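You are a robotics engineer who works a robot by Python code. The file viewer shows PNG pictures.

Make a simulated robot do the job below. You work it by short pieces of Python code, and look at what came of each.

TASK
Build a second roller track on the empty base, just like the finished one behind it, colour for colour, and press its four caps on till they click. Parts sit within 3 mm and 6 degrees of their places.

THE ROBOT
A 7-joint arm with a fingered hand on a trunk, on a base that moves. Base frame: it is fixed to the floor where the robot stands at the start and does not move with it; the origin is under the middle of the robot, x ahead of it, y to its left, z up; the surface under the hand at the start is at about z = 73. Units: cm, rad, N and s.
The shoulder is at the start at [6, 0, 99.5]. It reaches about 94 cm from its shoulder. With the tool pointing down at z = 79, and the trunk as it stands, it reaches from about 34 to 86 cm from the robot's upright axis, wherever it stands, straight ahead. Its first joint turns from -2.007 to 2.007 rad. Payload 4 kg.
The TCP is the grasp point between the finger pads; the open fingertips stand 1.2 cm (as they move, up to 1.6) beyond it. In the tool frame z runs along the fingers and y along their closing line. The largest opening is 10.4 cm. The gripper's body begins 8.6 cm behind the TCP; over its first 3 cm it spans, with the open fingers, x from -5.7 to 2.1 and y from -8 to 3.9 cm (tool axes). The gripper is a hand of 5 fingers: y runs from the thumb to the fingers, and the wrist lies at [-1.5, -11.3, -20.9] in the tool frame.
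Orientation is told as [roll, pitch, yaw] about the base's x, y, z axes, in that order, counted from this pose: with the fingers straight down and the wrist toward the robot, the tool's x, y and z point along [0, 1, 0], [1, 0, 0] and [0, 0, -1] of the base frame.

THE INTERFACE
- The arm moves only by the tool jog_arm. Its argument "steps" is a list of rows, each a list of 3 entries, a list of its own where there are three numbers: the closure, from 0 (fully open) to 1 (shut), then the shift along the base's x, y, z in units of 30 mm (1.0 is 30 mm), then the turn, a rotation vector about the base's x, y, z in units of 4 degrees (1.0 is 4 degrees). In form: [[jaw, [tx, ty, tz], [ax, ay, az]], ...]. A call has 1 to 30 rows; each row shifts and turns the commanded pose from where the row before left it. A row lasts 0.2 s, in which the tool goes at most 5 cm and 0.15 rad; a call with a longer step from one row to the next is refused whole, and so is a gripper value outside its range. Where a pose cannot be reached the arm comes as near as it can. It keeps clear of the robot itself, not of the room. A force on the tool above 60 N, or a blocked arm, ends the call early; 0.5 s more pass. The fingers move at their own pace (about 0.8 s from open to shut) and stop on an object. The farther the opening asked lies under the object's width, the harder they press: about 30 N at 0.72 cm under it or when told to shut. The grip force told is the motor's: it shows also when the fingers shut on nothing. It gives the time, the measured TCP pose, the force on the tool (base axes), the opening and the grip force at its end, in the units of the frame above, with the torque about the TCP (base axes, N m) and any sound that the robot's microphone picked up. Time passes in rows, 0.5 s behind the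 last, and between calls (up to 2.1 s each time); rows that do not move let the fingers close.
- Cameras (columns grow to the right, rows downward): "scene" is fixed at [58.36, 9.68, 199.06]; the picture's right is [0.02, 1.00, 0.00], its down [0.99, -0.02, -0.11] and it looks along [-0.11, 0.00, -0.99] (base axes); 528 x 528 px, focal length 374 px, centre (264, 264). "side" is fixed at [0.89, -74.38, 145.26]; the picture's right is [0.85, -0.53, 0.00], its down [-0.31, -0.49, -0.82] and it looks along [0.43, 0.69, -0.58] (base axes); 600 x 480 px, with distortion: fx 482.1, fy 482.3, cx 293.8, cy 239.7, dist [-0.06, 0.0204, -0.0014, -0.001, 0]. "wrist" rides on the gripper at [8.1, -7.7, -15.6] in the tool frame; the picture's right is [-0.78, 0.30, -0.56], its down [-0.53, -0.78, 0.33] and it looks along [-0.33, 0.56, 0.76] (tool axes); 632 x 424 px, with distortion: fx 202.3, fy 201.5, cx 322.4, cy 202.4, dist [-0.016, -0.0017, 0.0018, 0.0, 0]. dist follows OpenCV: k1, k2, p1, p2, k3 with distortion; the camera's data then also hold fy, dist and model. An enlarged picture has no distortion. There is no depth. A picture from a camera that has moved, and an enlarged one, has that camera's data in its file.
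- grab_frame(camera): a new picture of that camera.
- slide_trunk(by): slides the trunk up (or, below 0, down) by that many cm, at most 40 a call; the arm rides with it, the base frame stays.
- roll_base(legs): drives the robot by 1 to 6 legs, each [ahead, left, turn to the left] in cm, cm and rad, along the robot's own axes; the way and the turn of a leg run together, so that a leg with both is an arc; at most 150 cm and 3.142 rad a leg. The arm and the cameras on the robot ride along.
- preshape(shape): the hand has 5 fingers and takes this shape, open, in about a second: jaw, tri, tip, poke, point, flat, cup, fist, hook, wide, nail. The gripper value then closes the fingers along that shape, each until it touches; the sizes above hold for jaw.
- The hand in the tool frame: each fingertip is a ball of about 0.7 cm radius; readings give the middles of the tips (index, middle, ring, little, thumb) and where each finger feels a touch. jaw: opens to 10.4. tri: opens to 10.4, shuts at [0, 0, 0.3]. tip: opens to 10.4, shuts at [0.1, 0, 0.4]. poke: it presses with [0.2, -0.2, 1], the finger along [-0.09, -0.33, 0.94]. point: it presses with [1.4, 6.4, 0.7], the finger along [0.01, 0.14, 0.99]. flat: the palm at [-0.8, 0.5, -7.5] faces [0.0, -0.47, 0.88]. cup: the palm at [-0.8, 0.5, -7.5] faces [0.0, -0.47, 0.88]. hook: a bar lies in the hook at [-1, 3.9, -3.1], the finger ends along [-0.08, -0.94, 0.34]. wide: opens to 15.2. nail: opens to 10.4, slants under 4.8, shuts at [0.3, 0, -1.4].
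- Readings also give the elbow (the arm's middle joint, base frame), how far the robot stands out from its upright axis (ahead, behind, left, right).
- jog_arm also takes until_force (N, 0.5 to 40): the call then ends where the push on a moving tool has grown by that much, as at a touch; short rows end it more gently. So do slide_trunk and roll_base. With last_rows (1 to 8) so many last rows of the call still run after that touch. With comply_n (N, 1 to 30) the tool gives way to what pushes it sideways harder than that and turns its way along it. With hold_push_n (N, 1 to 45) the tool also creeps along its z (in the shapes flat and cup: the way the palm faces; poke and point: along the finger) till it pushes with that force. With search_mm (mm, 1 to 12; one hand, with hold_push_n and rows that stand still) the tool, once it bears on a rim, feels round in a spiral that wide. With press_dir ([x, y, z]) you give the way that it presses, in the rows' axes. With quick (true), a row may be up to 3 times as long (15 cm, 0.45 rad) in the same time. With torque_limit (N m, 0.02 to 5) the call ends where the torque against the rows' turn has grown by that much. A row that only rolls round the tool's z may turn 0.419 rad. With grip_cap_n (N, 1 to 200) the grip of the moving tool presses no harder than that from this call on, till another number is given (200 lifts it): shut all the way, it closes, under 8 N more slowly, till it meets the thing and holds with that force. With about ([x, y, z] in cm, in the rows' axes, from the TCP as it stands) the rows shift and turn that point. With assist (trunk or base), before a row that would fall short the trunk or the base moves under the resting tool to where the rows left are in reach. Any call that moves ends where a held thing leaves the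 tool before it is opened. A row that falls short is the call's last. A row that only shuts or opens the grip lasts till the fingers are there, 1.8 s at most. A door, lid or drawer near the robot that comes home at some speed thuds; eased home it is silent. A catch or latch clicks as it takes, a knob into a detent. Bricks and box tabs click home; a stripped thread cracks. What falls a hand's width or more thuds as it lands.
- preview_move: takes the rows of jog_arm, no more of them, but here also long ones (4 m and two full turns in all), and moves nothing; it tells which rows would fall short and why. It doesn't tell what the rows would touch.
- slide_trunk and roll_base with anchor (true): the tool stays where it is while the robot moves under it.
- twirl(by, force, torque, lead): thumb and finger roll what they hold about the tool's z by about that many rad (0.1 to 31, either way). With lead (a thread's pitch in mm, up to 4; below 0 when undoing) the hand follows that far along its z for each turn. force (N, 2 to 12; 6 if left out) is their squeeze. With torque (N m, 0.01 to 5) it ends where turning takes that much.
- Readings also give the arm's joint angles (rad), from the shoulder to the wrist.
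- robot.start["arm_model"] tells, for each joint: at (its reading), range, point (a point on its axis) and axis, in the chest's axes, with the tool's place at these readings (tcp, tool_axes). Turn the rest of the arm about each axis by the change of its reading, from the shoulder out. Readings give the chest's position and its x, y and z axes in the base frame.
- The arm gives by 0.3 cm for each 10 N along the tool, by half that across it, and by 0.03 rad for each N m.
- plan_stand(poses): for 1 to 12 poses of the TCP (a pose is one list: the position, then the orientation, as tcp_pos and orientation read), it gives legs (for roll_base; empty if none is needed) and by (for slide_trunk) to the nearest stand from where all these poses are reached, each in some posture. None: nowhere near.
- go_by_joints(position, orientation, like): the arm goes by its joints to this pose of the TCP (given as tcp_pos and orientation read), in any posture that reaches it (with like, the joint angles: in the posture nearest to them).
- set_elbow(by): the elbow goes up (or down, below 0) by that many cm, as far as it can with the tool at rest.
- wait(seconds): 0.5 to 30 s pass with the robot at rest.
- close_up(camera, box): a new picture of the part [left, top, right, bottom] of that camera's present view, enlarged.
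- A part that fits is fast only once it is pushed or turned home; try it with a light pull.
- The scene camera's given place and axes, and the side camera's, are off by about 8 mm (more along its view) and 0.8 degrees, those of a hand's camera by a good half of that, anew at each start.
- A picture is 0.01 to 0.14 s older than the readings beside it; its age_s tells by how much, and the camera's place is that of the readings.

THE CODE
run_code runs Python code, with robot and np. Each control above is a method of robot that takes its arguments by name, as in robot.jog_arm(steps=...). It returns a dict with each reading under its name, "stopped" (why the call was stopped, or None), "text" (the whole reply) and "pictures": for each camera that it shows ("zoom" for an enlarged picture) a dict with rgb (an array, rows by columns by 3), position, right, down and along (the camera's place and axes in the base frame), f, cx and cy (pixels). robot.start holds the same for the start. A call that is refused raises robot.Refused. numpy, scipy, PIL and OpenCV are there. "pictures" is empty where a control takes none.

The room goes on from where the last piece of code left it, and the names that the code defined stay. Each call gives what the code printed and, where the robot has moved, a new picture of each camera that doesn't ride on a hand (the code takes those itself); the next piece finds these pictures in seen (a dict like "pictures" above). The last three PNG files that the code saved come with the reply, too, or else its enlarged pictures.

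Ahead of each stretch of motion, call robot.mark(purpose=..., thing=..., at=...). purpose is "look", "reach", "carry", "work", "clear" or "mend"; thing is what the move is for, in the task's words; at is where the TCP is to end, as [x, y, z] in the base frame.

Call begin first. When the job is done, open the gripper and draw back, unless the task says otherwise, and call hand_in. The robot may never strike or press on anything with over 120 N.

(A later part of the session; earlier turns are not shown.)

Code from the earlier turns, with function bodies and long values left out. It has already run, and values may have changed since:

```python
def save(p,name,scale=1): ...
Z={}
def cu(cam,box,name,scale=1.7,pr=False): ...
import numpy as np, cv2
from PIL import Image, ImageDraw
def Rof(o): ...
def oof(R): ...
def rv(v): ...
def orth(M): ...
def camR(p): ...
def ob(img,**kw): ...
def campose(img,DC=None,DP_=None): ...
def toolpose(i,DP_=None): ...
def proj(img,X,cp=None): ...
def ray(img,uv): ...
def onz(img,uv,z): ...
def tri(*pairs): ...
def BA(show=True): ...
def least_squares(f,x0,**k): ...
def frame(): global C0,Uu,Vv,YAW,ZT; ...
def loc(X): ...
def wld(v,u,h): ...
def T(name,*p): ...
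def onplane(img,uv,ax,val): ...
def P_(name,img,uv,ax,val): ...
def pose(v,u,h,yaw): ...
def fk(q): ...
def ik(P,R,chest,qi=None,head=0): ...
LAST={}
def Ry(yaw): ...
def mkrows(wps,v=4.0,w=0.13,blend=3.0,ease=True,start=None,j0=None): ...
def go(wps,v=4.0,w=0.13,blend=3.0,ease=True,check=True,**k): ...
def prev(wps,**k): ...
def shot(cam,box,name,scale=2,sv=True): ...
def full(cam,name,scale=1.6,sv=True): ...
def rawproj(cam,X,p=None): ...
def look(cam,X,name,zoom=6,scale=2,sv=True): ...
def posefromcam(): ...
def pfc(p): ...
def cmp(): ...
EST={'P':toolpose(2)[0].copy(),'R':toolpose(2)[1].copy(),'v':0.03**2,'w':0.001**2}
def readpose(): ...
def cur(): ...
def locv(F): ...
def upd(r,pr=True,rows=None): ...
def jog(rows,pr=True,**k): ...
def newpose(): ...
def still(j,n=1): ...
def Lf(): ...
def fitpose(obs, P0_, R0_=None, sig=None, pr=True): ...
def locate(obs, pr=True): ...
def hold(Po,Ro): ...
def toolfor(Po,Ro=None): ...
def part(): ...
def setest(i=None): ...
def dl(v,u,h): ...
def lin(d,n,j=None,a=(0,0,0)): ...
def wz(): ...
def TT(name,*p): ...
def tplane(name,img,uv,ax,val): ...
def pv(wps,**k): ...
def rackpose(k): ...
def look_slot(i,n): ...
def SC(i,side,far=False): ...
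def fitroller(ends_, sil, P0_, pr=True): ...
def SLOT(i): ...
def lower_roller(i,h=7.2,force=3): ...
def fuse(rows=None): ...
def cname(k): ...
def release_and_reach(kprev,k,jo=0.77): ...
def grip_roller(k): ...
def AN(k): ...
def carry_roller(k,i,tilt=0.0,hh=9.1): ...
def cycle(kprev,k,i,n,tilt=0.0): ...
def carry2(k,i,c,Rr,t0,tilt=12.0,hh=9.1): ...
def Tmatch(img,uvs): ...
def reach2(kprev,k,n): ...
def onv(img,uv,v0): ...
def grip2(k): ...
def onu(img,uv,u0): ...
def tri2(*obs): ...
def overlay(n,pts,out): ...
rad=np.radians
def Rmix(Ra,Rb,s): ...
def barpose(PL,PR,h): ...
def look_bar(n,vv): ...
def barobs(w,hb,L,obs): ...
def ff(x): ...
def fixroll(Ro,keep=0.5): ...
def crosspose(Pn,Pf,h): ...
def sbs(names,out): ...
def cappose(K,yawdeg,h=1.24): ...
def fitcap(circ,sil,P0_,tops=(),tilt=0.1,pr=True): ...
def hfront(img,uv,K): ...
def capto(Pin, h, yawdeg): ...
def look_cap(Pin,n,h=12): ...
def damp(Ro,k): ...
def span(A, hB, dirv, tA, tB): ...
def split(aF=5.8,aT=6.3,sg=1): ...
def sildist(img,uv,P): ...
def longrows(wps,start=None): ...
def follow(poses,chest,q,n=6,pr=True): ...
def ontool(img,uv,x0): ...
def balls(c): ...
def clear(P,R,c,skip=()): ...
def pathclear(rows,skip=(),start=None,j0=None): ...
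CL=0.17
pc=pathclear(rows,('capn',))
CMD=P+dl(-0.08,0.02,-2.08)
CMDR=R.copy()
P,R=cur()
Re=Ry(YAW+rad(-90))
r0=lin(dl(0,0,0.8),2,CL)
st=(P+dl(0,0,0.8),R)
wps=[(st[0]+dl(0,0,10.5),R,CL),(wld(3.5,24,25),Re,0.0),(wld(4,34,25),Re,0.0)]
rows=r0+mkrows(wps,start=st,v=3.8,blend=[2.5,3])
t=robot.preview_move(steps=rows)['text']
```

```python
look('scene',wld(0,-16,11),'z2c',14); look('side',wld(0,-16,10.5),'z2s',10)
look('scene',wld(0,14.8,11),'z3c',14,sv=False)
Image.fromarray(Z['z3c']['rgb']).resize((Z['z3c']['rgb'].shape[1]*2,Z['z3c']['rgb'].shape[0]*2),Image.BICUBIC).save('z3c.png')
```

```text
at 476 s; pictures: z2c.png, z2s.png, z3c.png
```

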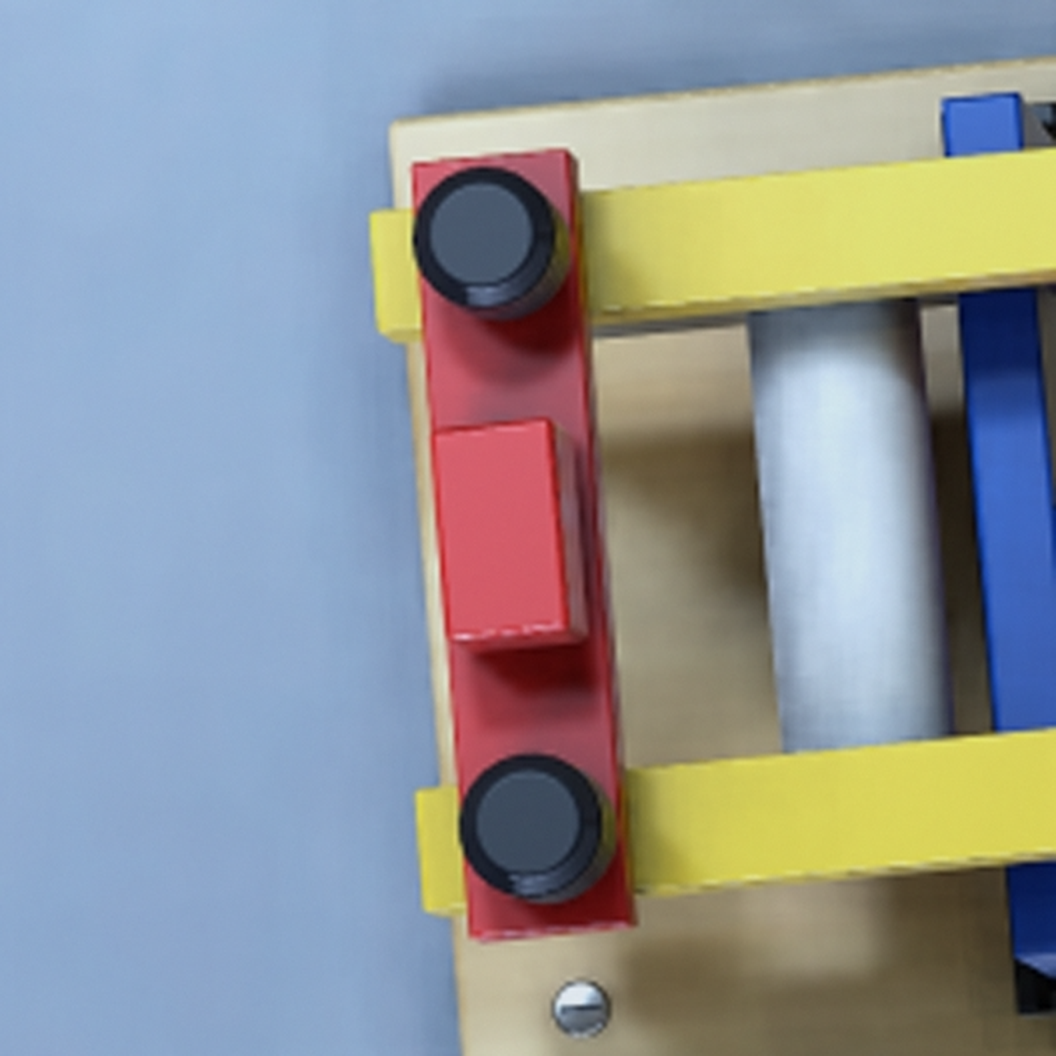

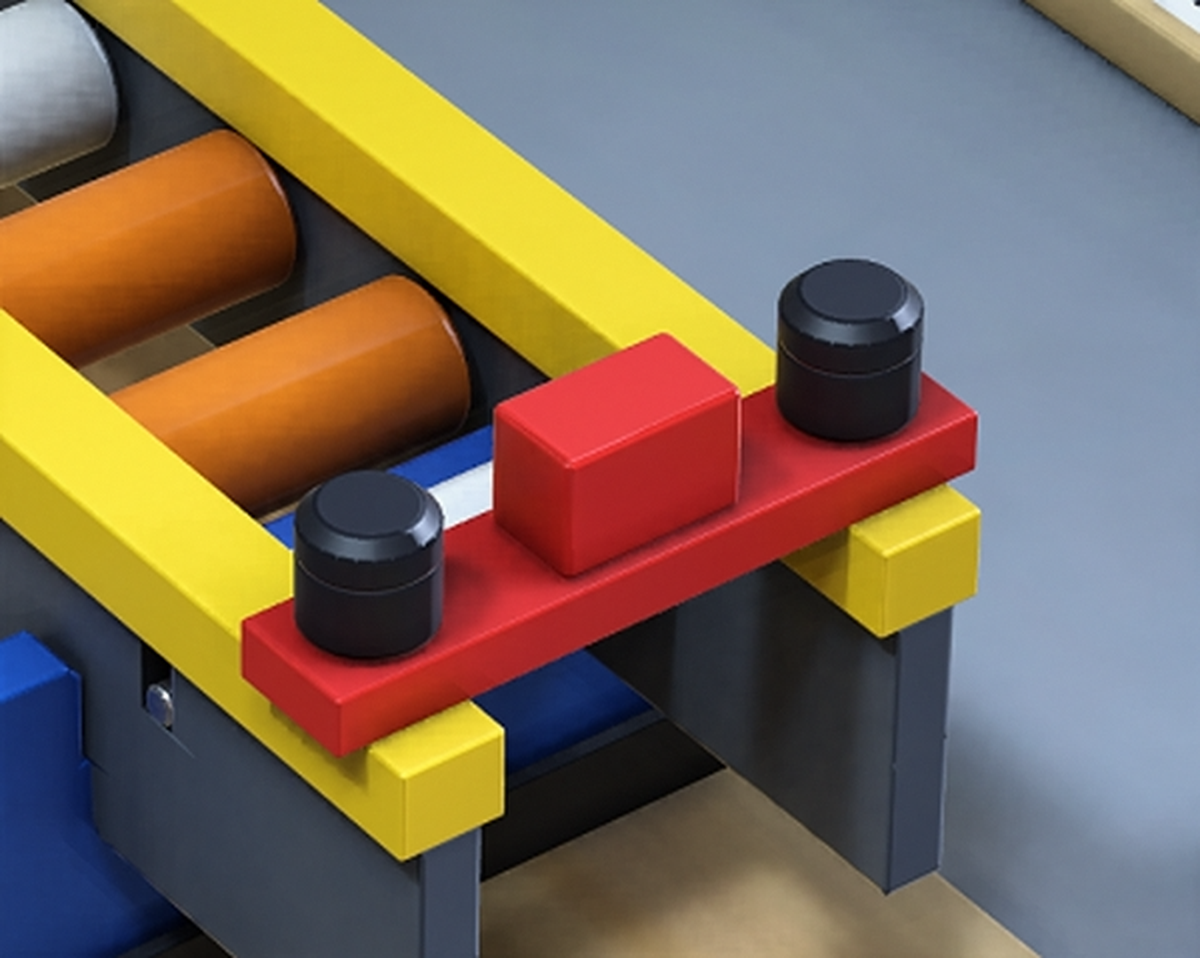

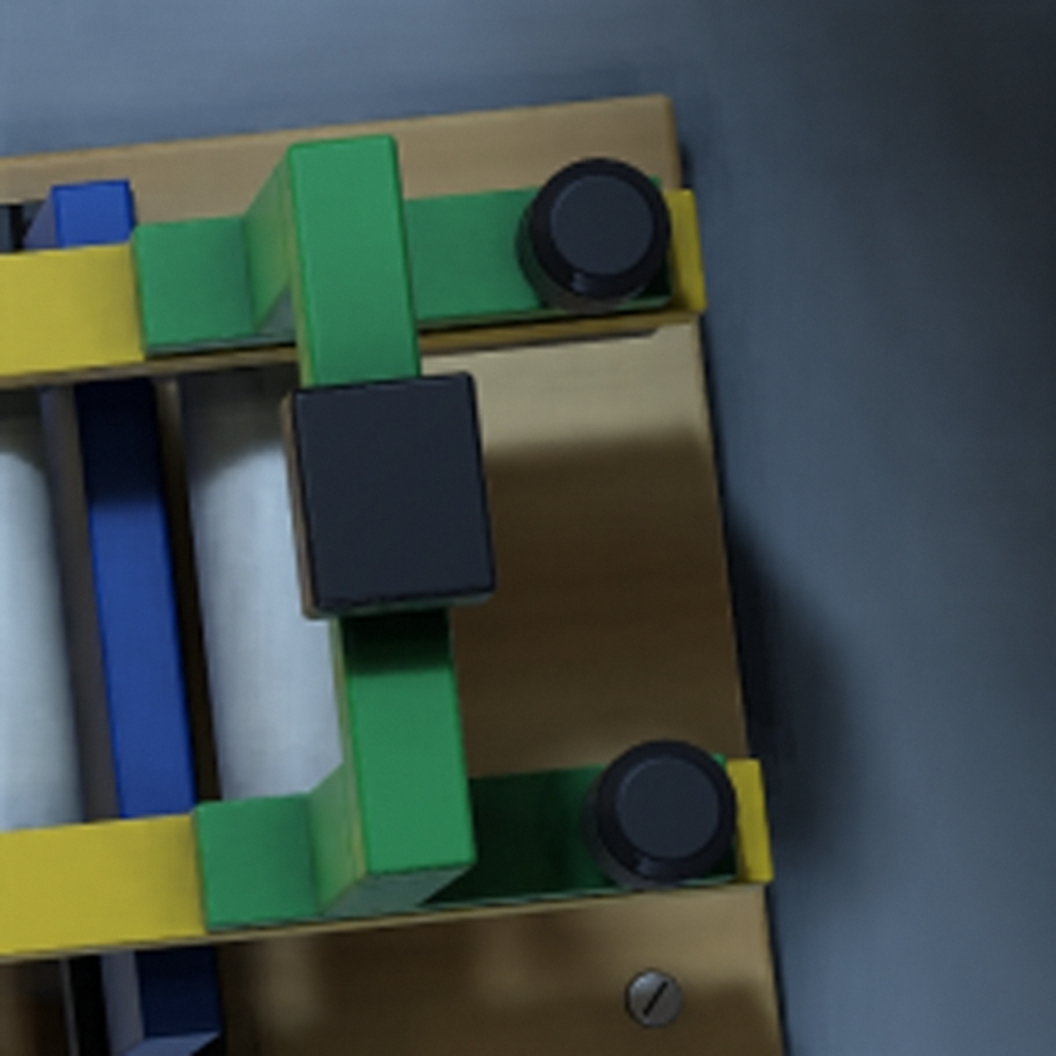

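```python
look('side',wld(-1,-6,7),'z4s',7); look('side',wld(-1,6.5,7),'z5s',8); look('scene',wld(0,0,8),'z4c',4.2)
```

```text
at 476 s; pictures: z4s.png, z5s.png, z4c.png
```

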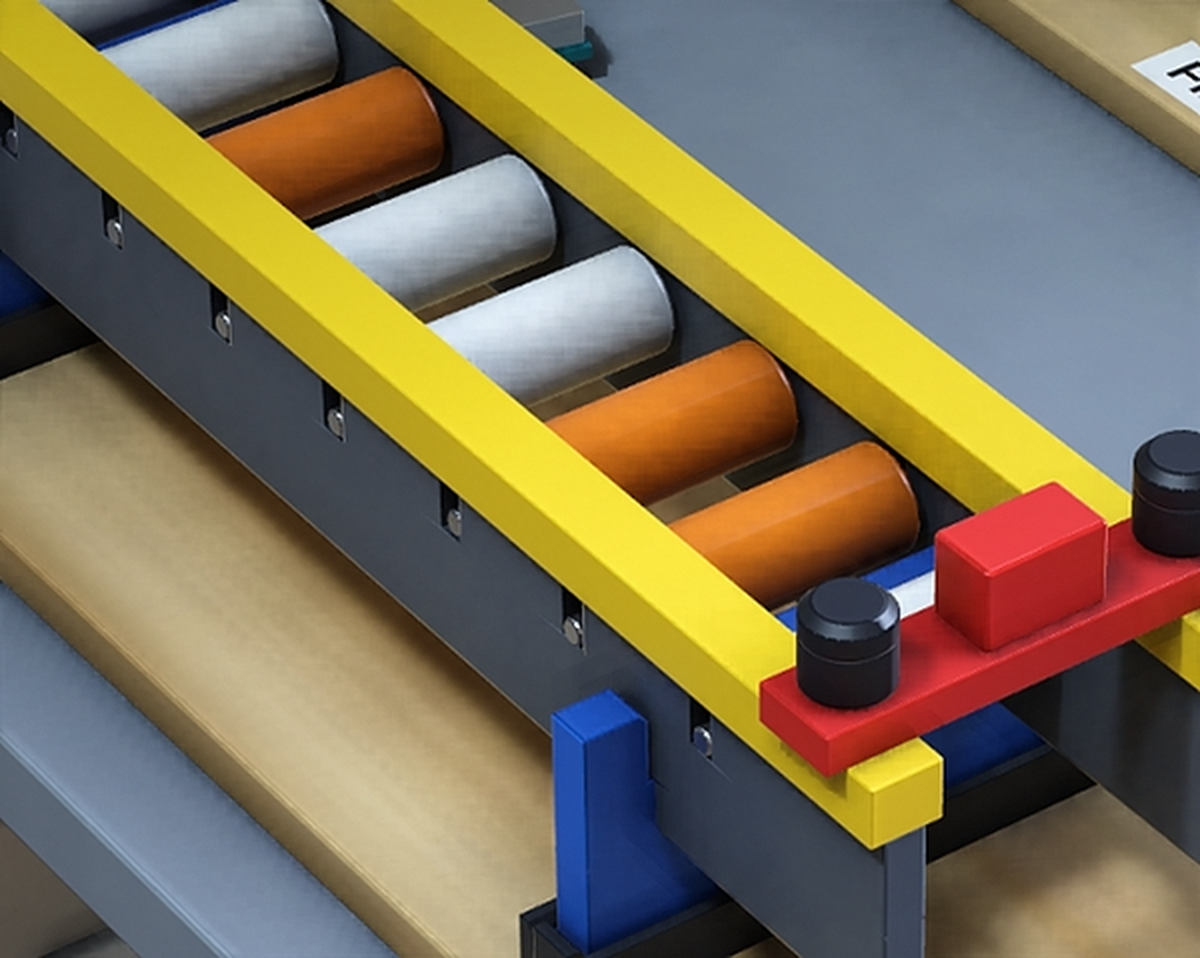

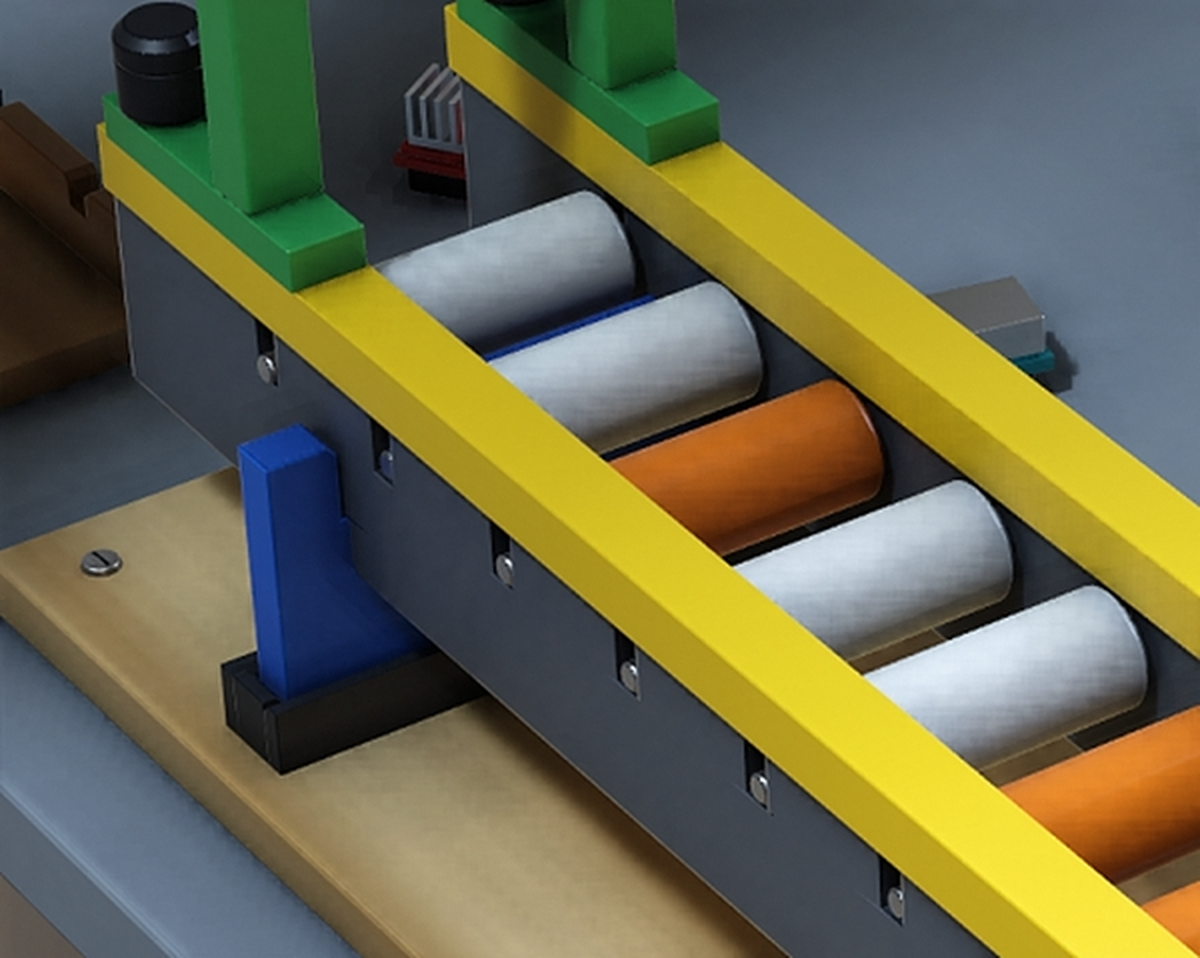

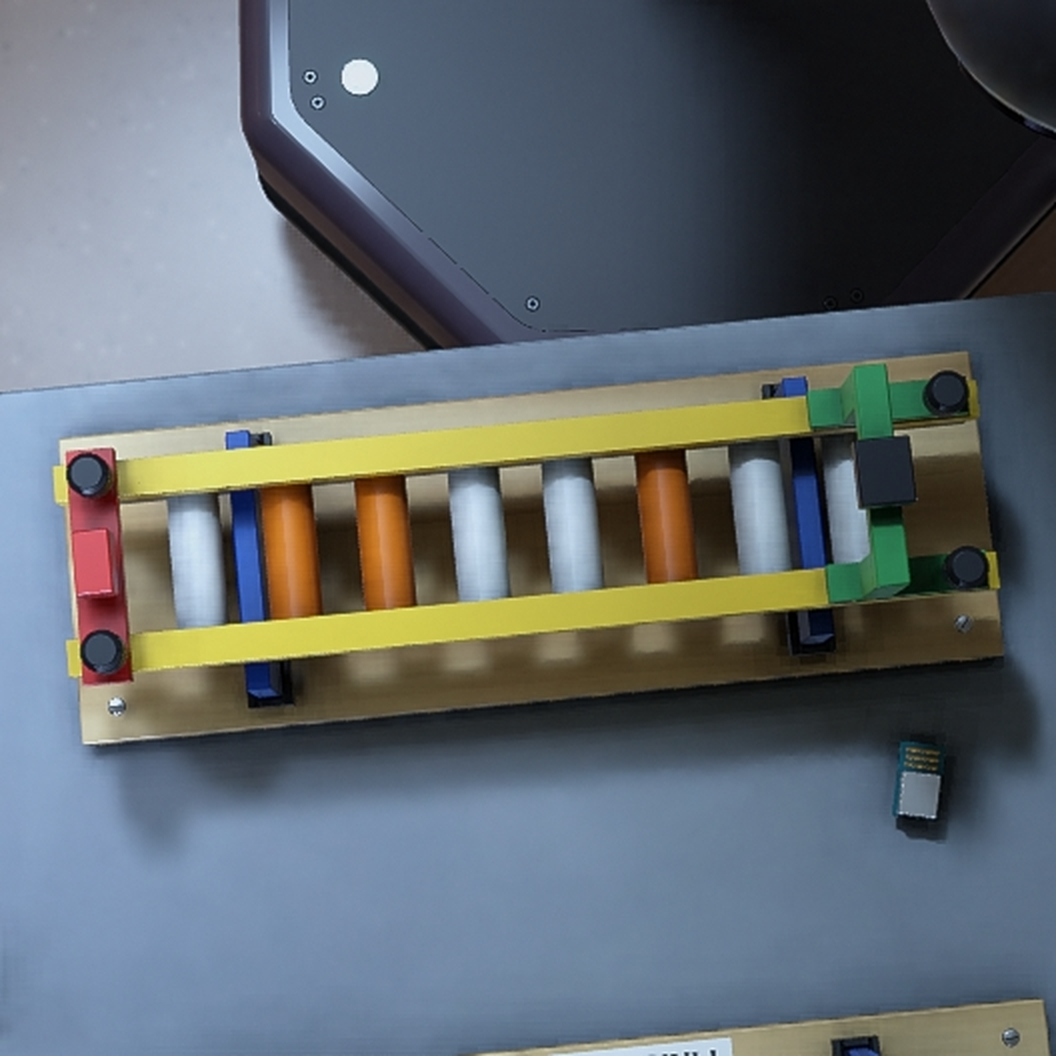

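```python
print('caps')
tri2(('z2c',(481,232)),('z2s',(367,502))); tri2(('z2c',(527,825)),('z2s',(852,290)))
tri2(('z3c',(602,226)),('z1l',(383,517))); tri2(('z3c',(667,807)),('z1l',(737,402)))
print('plate corners'); tri2(('z2c',(413,164)),('z2s',(342,702))); tri2(('z2c',(470,936)),('z2s',(976,414)))
print('knob corners'); tri2(('z2c',(434,430)),('z2s',(571,465))); tri2(('z2c',(567,628)),('z2s',(666,334)))
print('box corners'); tri2(('z3c',(292,390)),('z1l',(616,300))); tri2(('z3c',(495,590)),('z1l',(679,216)))
print('axle ends (on h of the mean)')
A=[('z4s',(703,740)),('z4s',(572,630)),('z4s',(454,522)),('z4s',(335,422)),('z5s',(628,675)),('z5s',(505,570)),('z5s',(387,463)),('z5s',(266,368))]
for (im,uv),u in zip(A,np.arange(-12.6,12.7,3.6)): print(round(u,1),onu(im,uv,u).round(2),onv(im,uv,-3.6).round(2))
look('side',wld(26,-16,10.5),'z6s',12); look('scene',wld(26,-16,11),'z6c',14)
look('side',wld(-3.6,9,7),'z7s',24)
```

```text
caps
[ -3.28 -16.07  11.66] res [[-1.0, 1.0], [-1.0, -0.0]]
[  3.33 -16.08  11.63] res [[-0.0, 0.0], [-0.0, -0.0]]
[-3.26 15.94 11.63] res [[1.0, -2.0], [2.0, 0.0]]
[ 3.3  15.91 11.6 ] res [[-0.0, 0.0], [-0.0, -0.0]]
plate corners
[ -4.32 -17.    10.03] res [[-2.0, 3.0], [-3.0, -0.0]]
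[  4.39 -17.03  10.04] res [[-0.0, 0.0], [-0.0, -0.0]]
knob corners
[ -1.12 -16.78  11.62] res [[-2.0, 2.0], [-2.0, -0.0]]
[  1.2  -15.48  11.6 ] res [[-1.0, 1.0], [-1.0, -0.0]]
box corners
[-1.12 11.68 16.71] res [[-1.0, 2.0], [-2.0, -0.0]]
[ 1.19 13.61 16.63] res [[-0.0, 0.0], [-0.0, -0.0]]
axle ends (on h of the mean)
-12.6 [ -3.56 -12.6    6.85] [ -3.6  -12.66   6.91]
-9.0 [-3.62 -9.    6.88] [-3.6  -8.97  6.85]
-5.4 [-3.54 -5.4   6.9 ] [-3.6  -5.5   6.99]
-1.8 [-3.57 -1.8   6.89] [-3.6  -1.85  6.93]
1.8 [-3.58  1.8   6.93] [-3.6   1.76  6.96]
5.4 [-3.56  5.4   6.89] [-3.6   5.33  6.94]
9.0 [-3.53  9.    6.95] [-3.6   8.86  7.05]
12.6 [-3.64 12.6   6.92] [-3.6  12.68  6.87]
at 476 s; pictures: z6s.png, z6c.png, z7s.png
```

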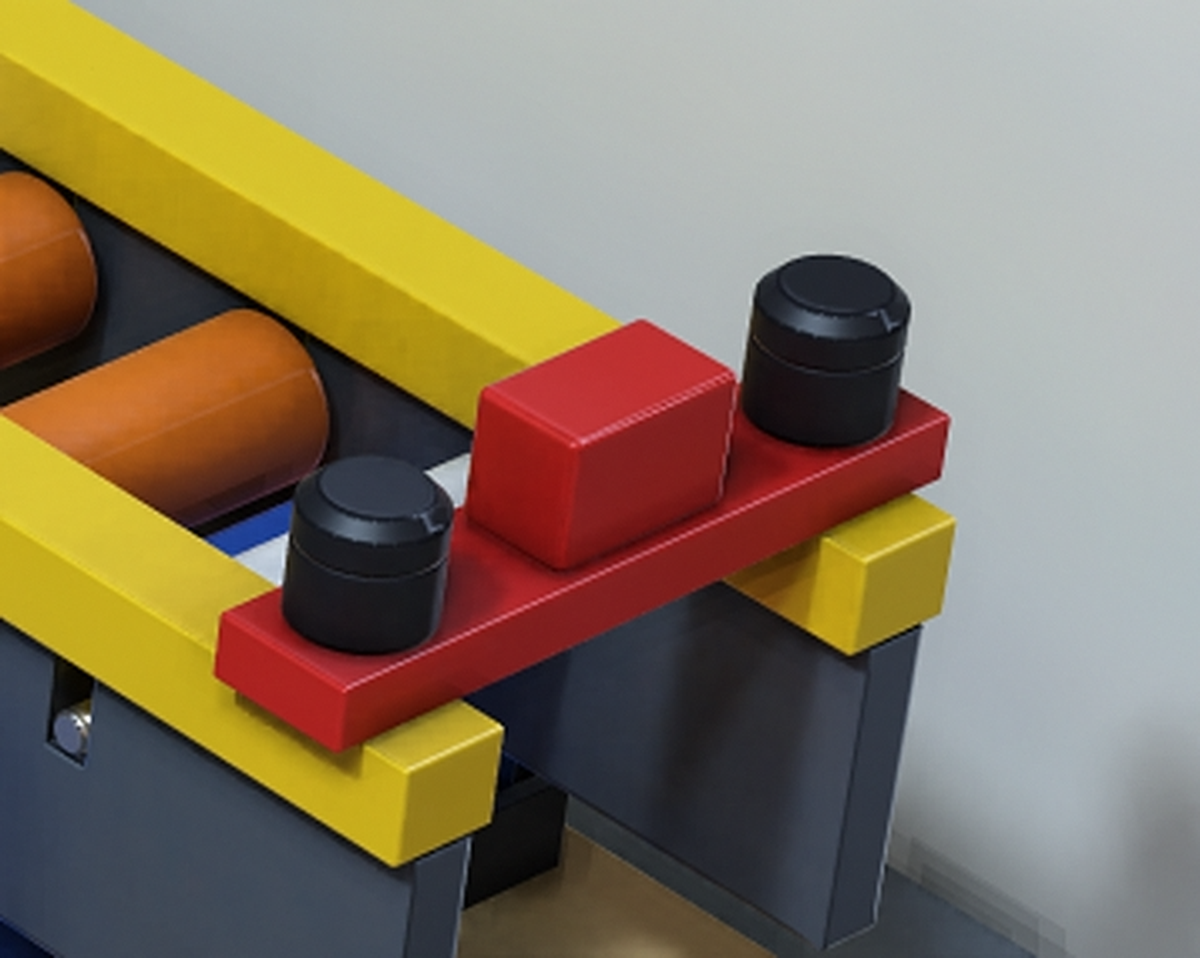

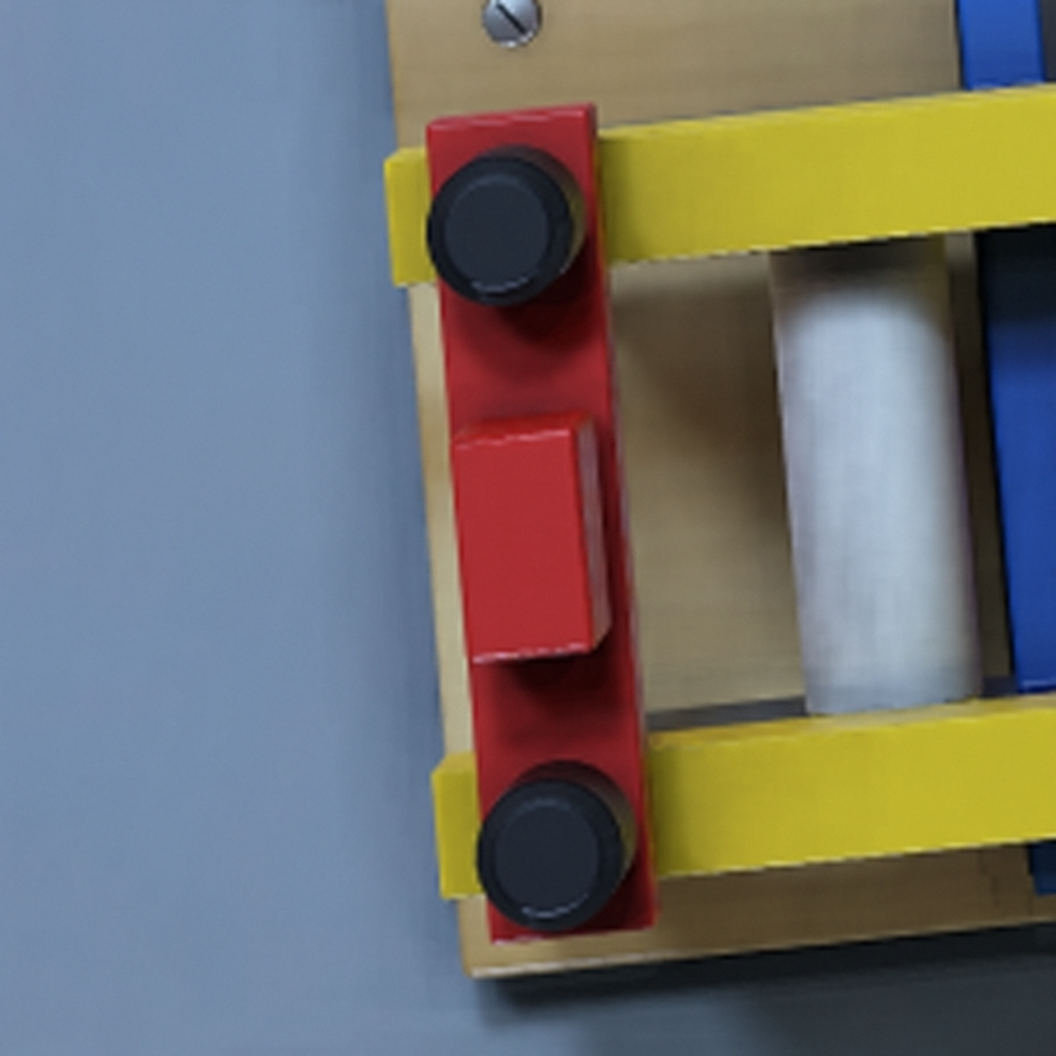

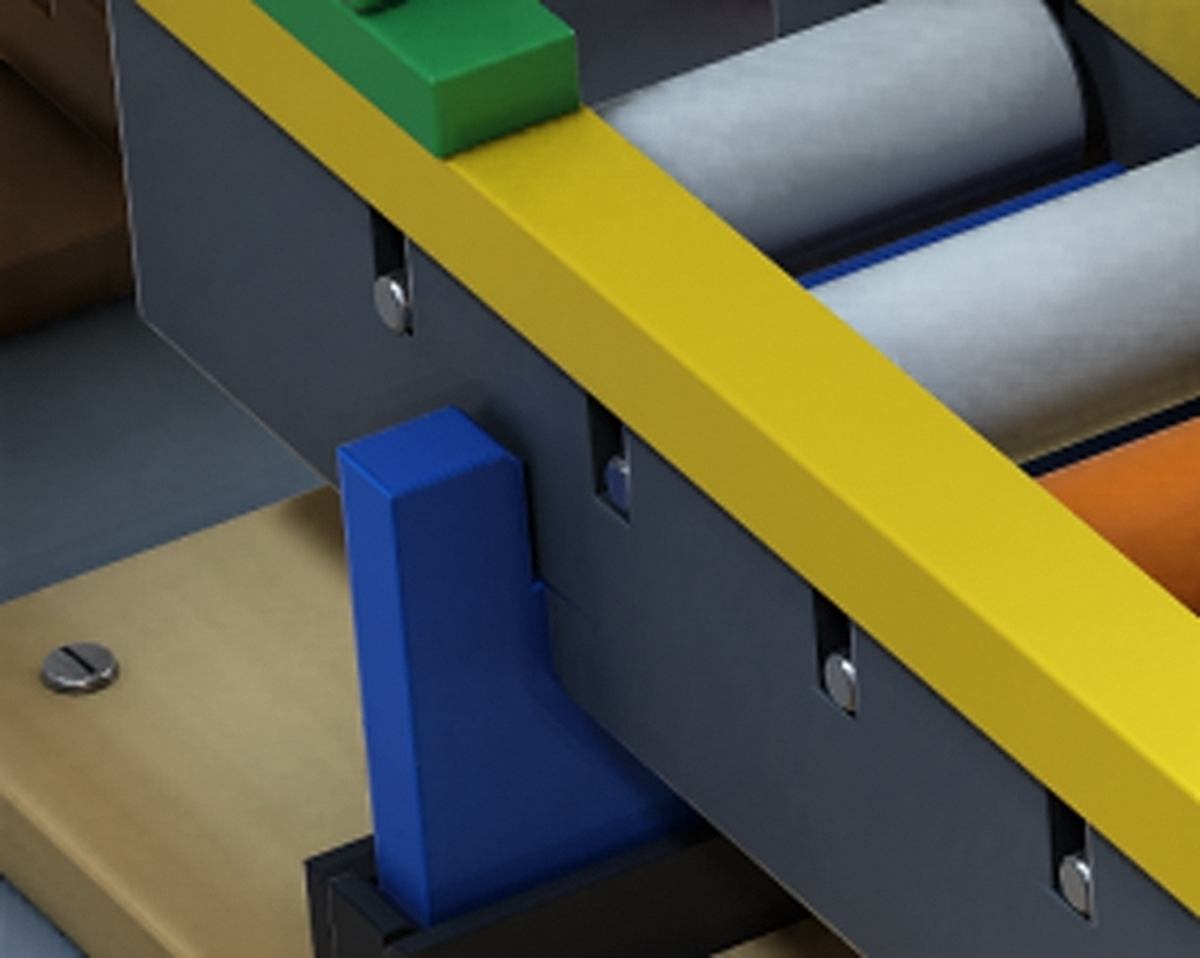

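```python
print('sample caps'); a=tri2(('z6c',(495,233)),('z6s',(372,486))); b=tri2(('z6c',(548,857)),('z6s',(833,283)))
print('sample plate'); tri2(('z6c',(428,125)),('z6s',(345,688))); tri2(('z6c',(491,941)),('z6s',(947,416)))
print('sample knob'); tri2(('z6c',(452,443)),('z6s',(577,443)))
vc=loc((a+b)/2)[0]; print('sample middle v',round(vc,2),'axle end',(loc(onz('z6s',(71,733),ZT+6.95))-[vc,0,0]).round(2),(onu('z6s',(71,733),-12.6+loc((a+b)/2)[1]+16.0)-[vc,0,0]).round(2))
for uv in [(391,302),(622,481),(840,680),(1075,881)]: print(loc(onz('z7s',uv,ZT+6.9)).round(2))
print(LAST['opening'],LAST['shape'])
```

```text
sample caps
[ 22.69 -16.    11.66] res [[2.0, -2.0], [3.0, -0.0]]
[ 29.3  -15.98  11.65] res [[0.0, -1.0], [1.0, -0.0]]
sample plate
[ 21.63 -16.87  10.11] res [[-0.0, 1.0], [-1.0, 0.0]]
[ 30.36 -16.87  10.1 ] res [[1.0, -1.0], [2.0, -0.0]]
sample knob
[ 24.87 -16.66  11.69] res [[0.0, -0.0], [0.0, -0.0]]
sample middle v 25.99 axle end [ -3.58 -12.54   6.95] [ -3.63 -12.59   7.  ]
[-3.63 12.61  6.9 ]
[-3.48  9.05  6.9 ]
[-3.57  5.42  6.9 ]
[-3.56  1.82  6.9 ]
10.16 tri
at 476 s; pictures: none, as the robot has not moved
```

Request:
hand_in()

```text
Handed in.
```

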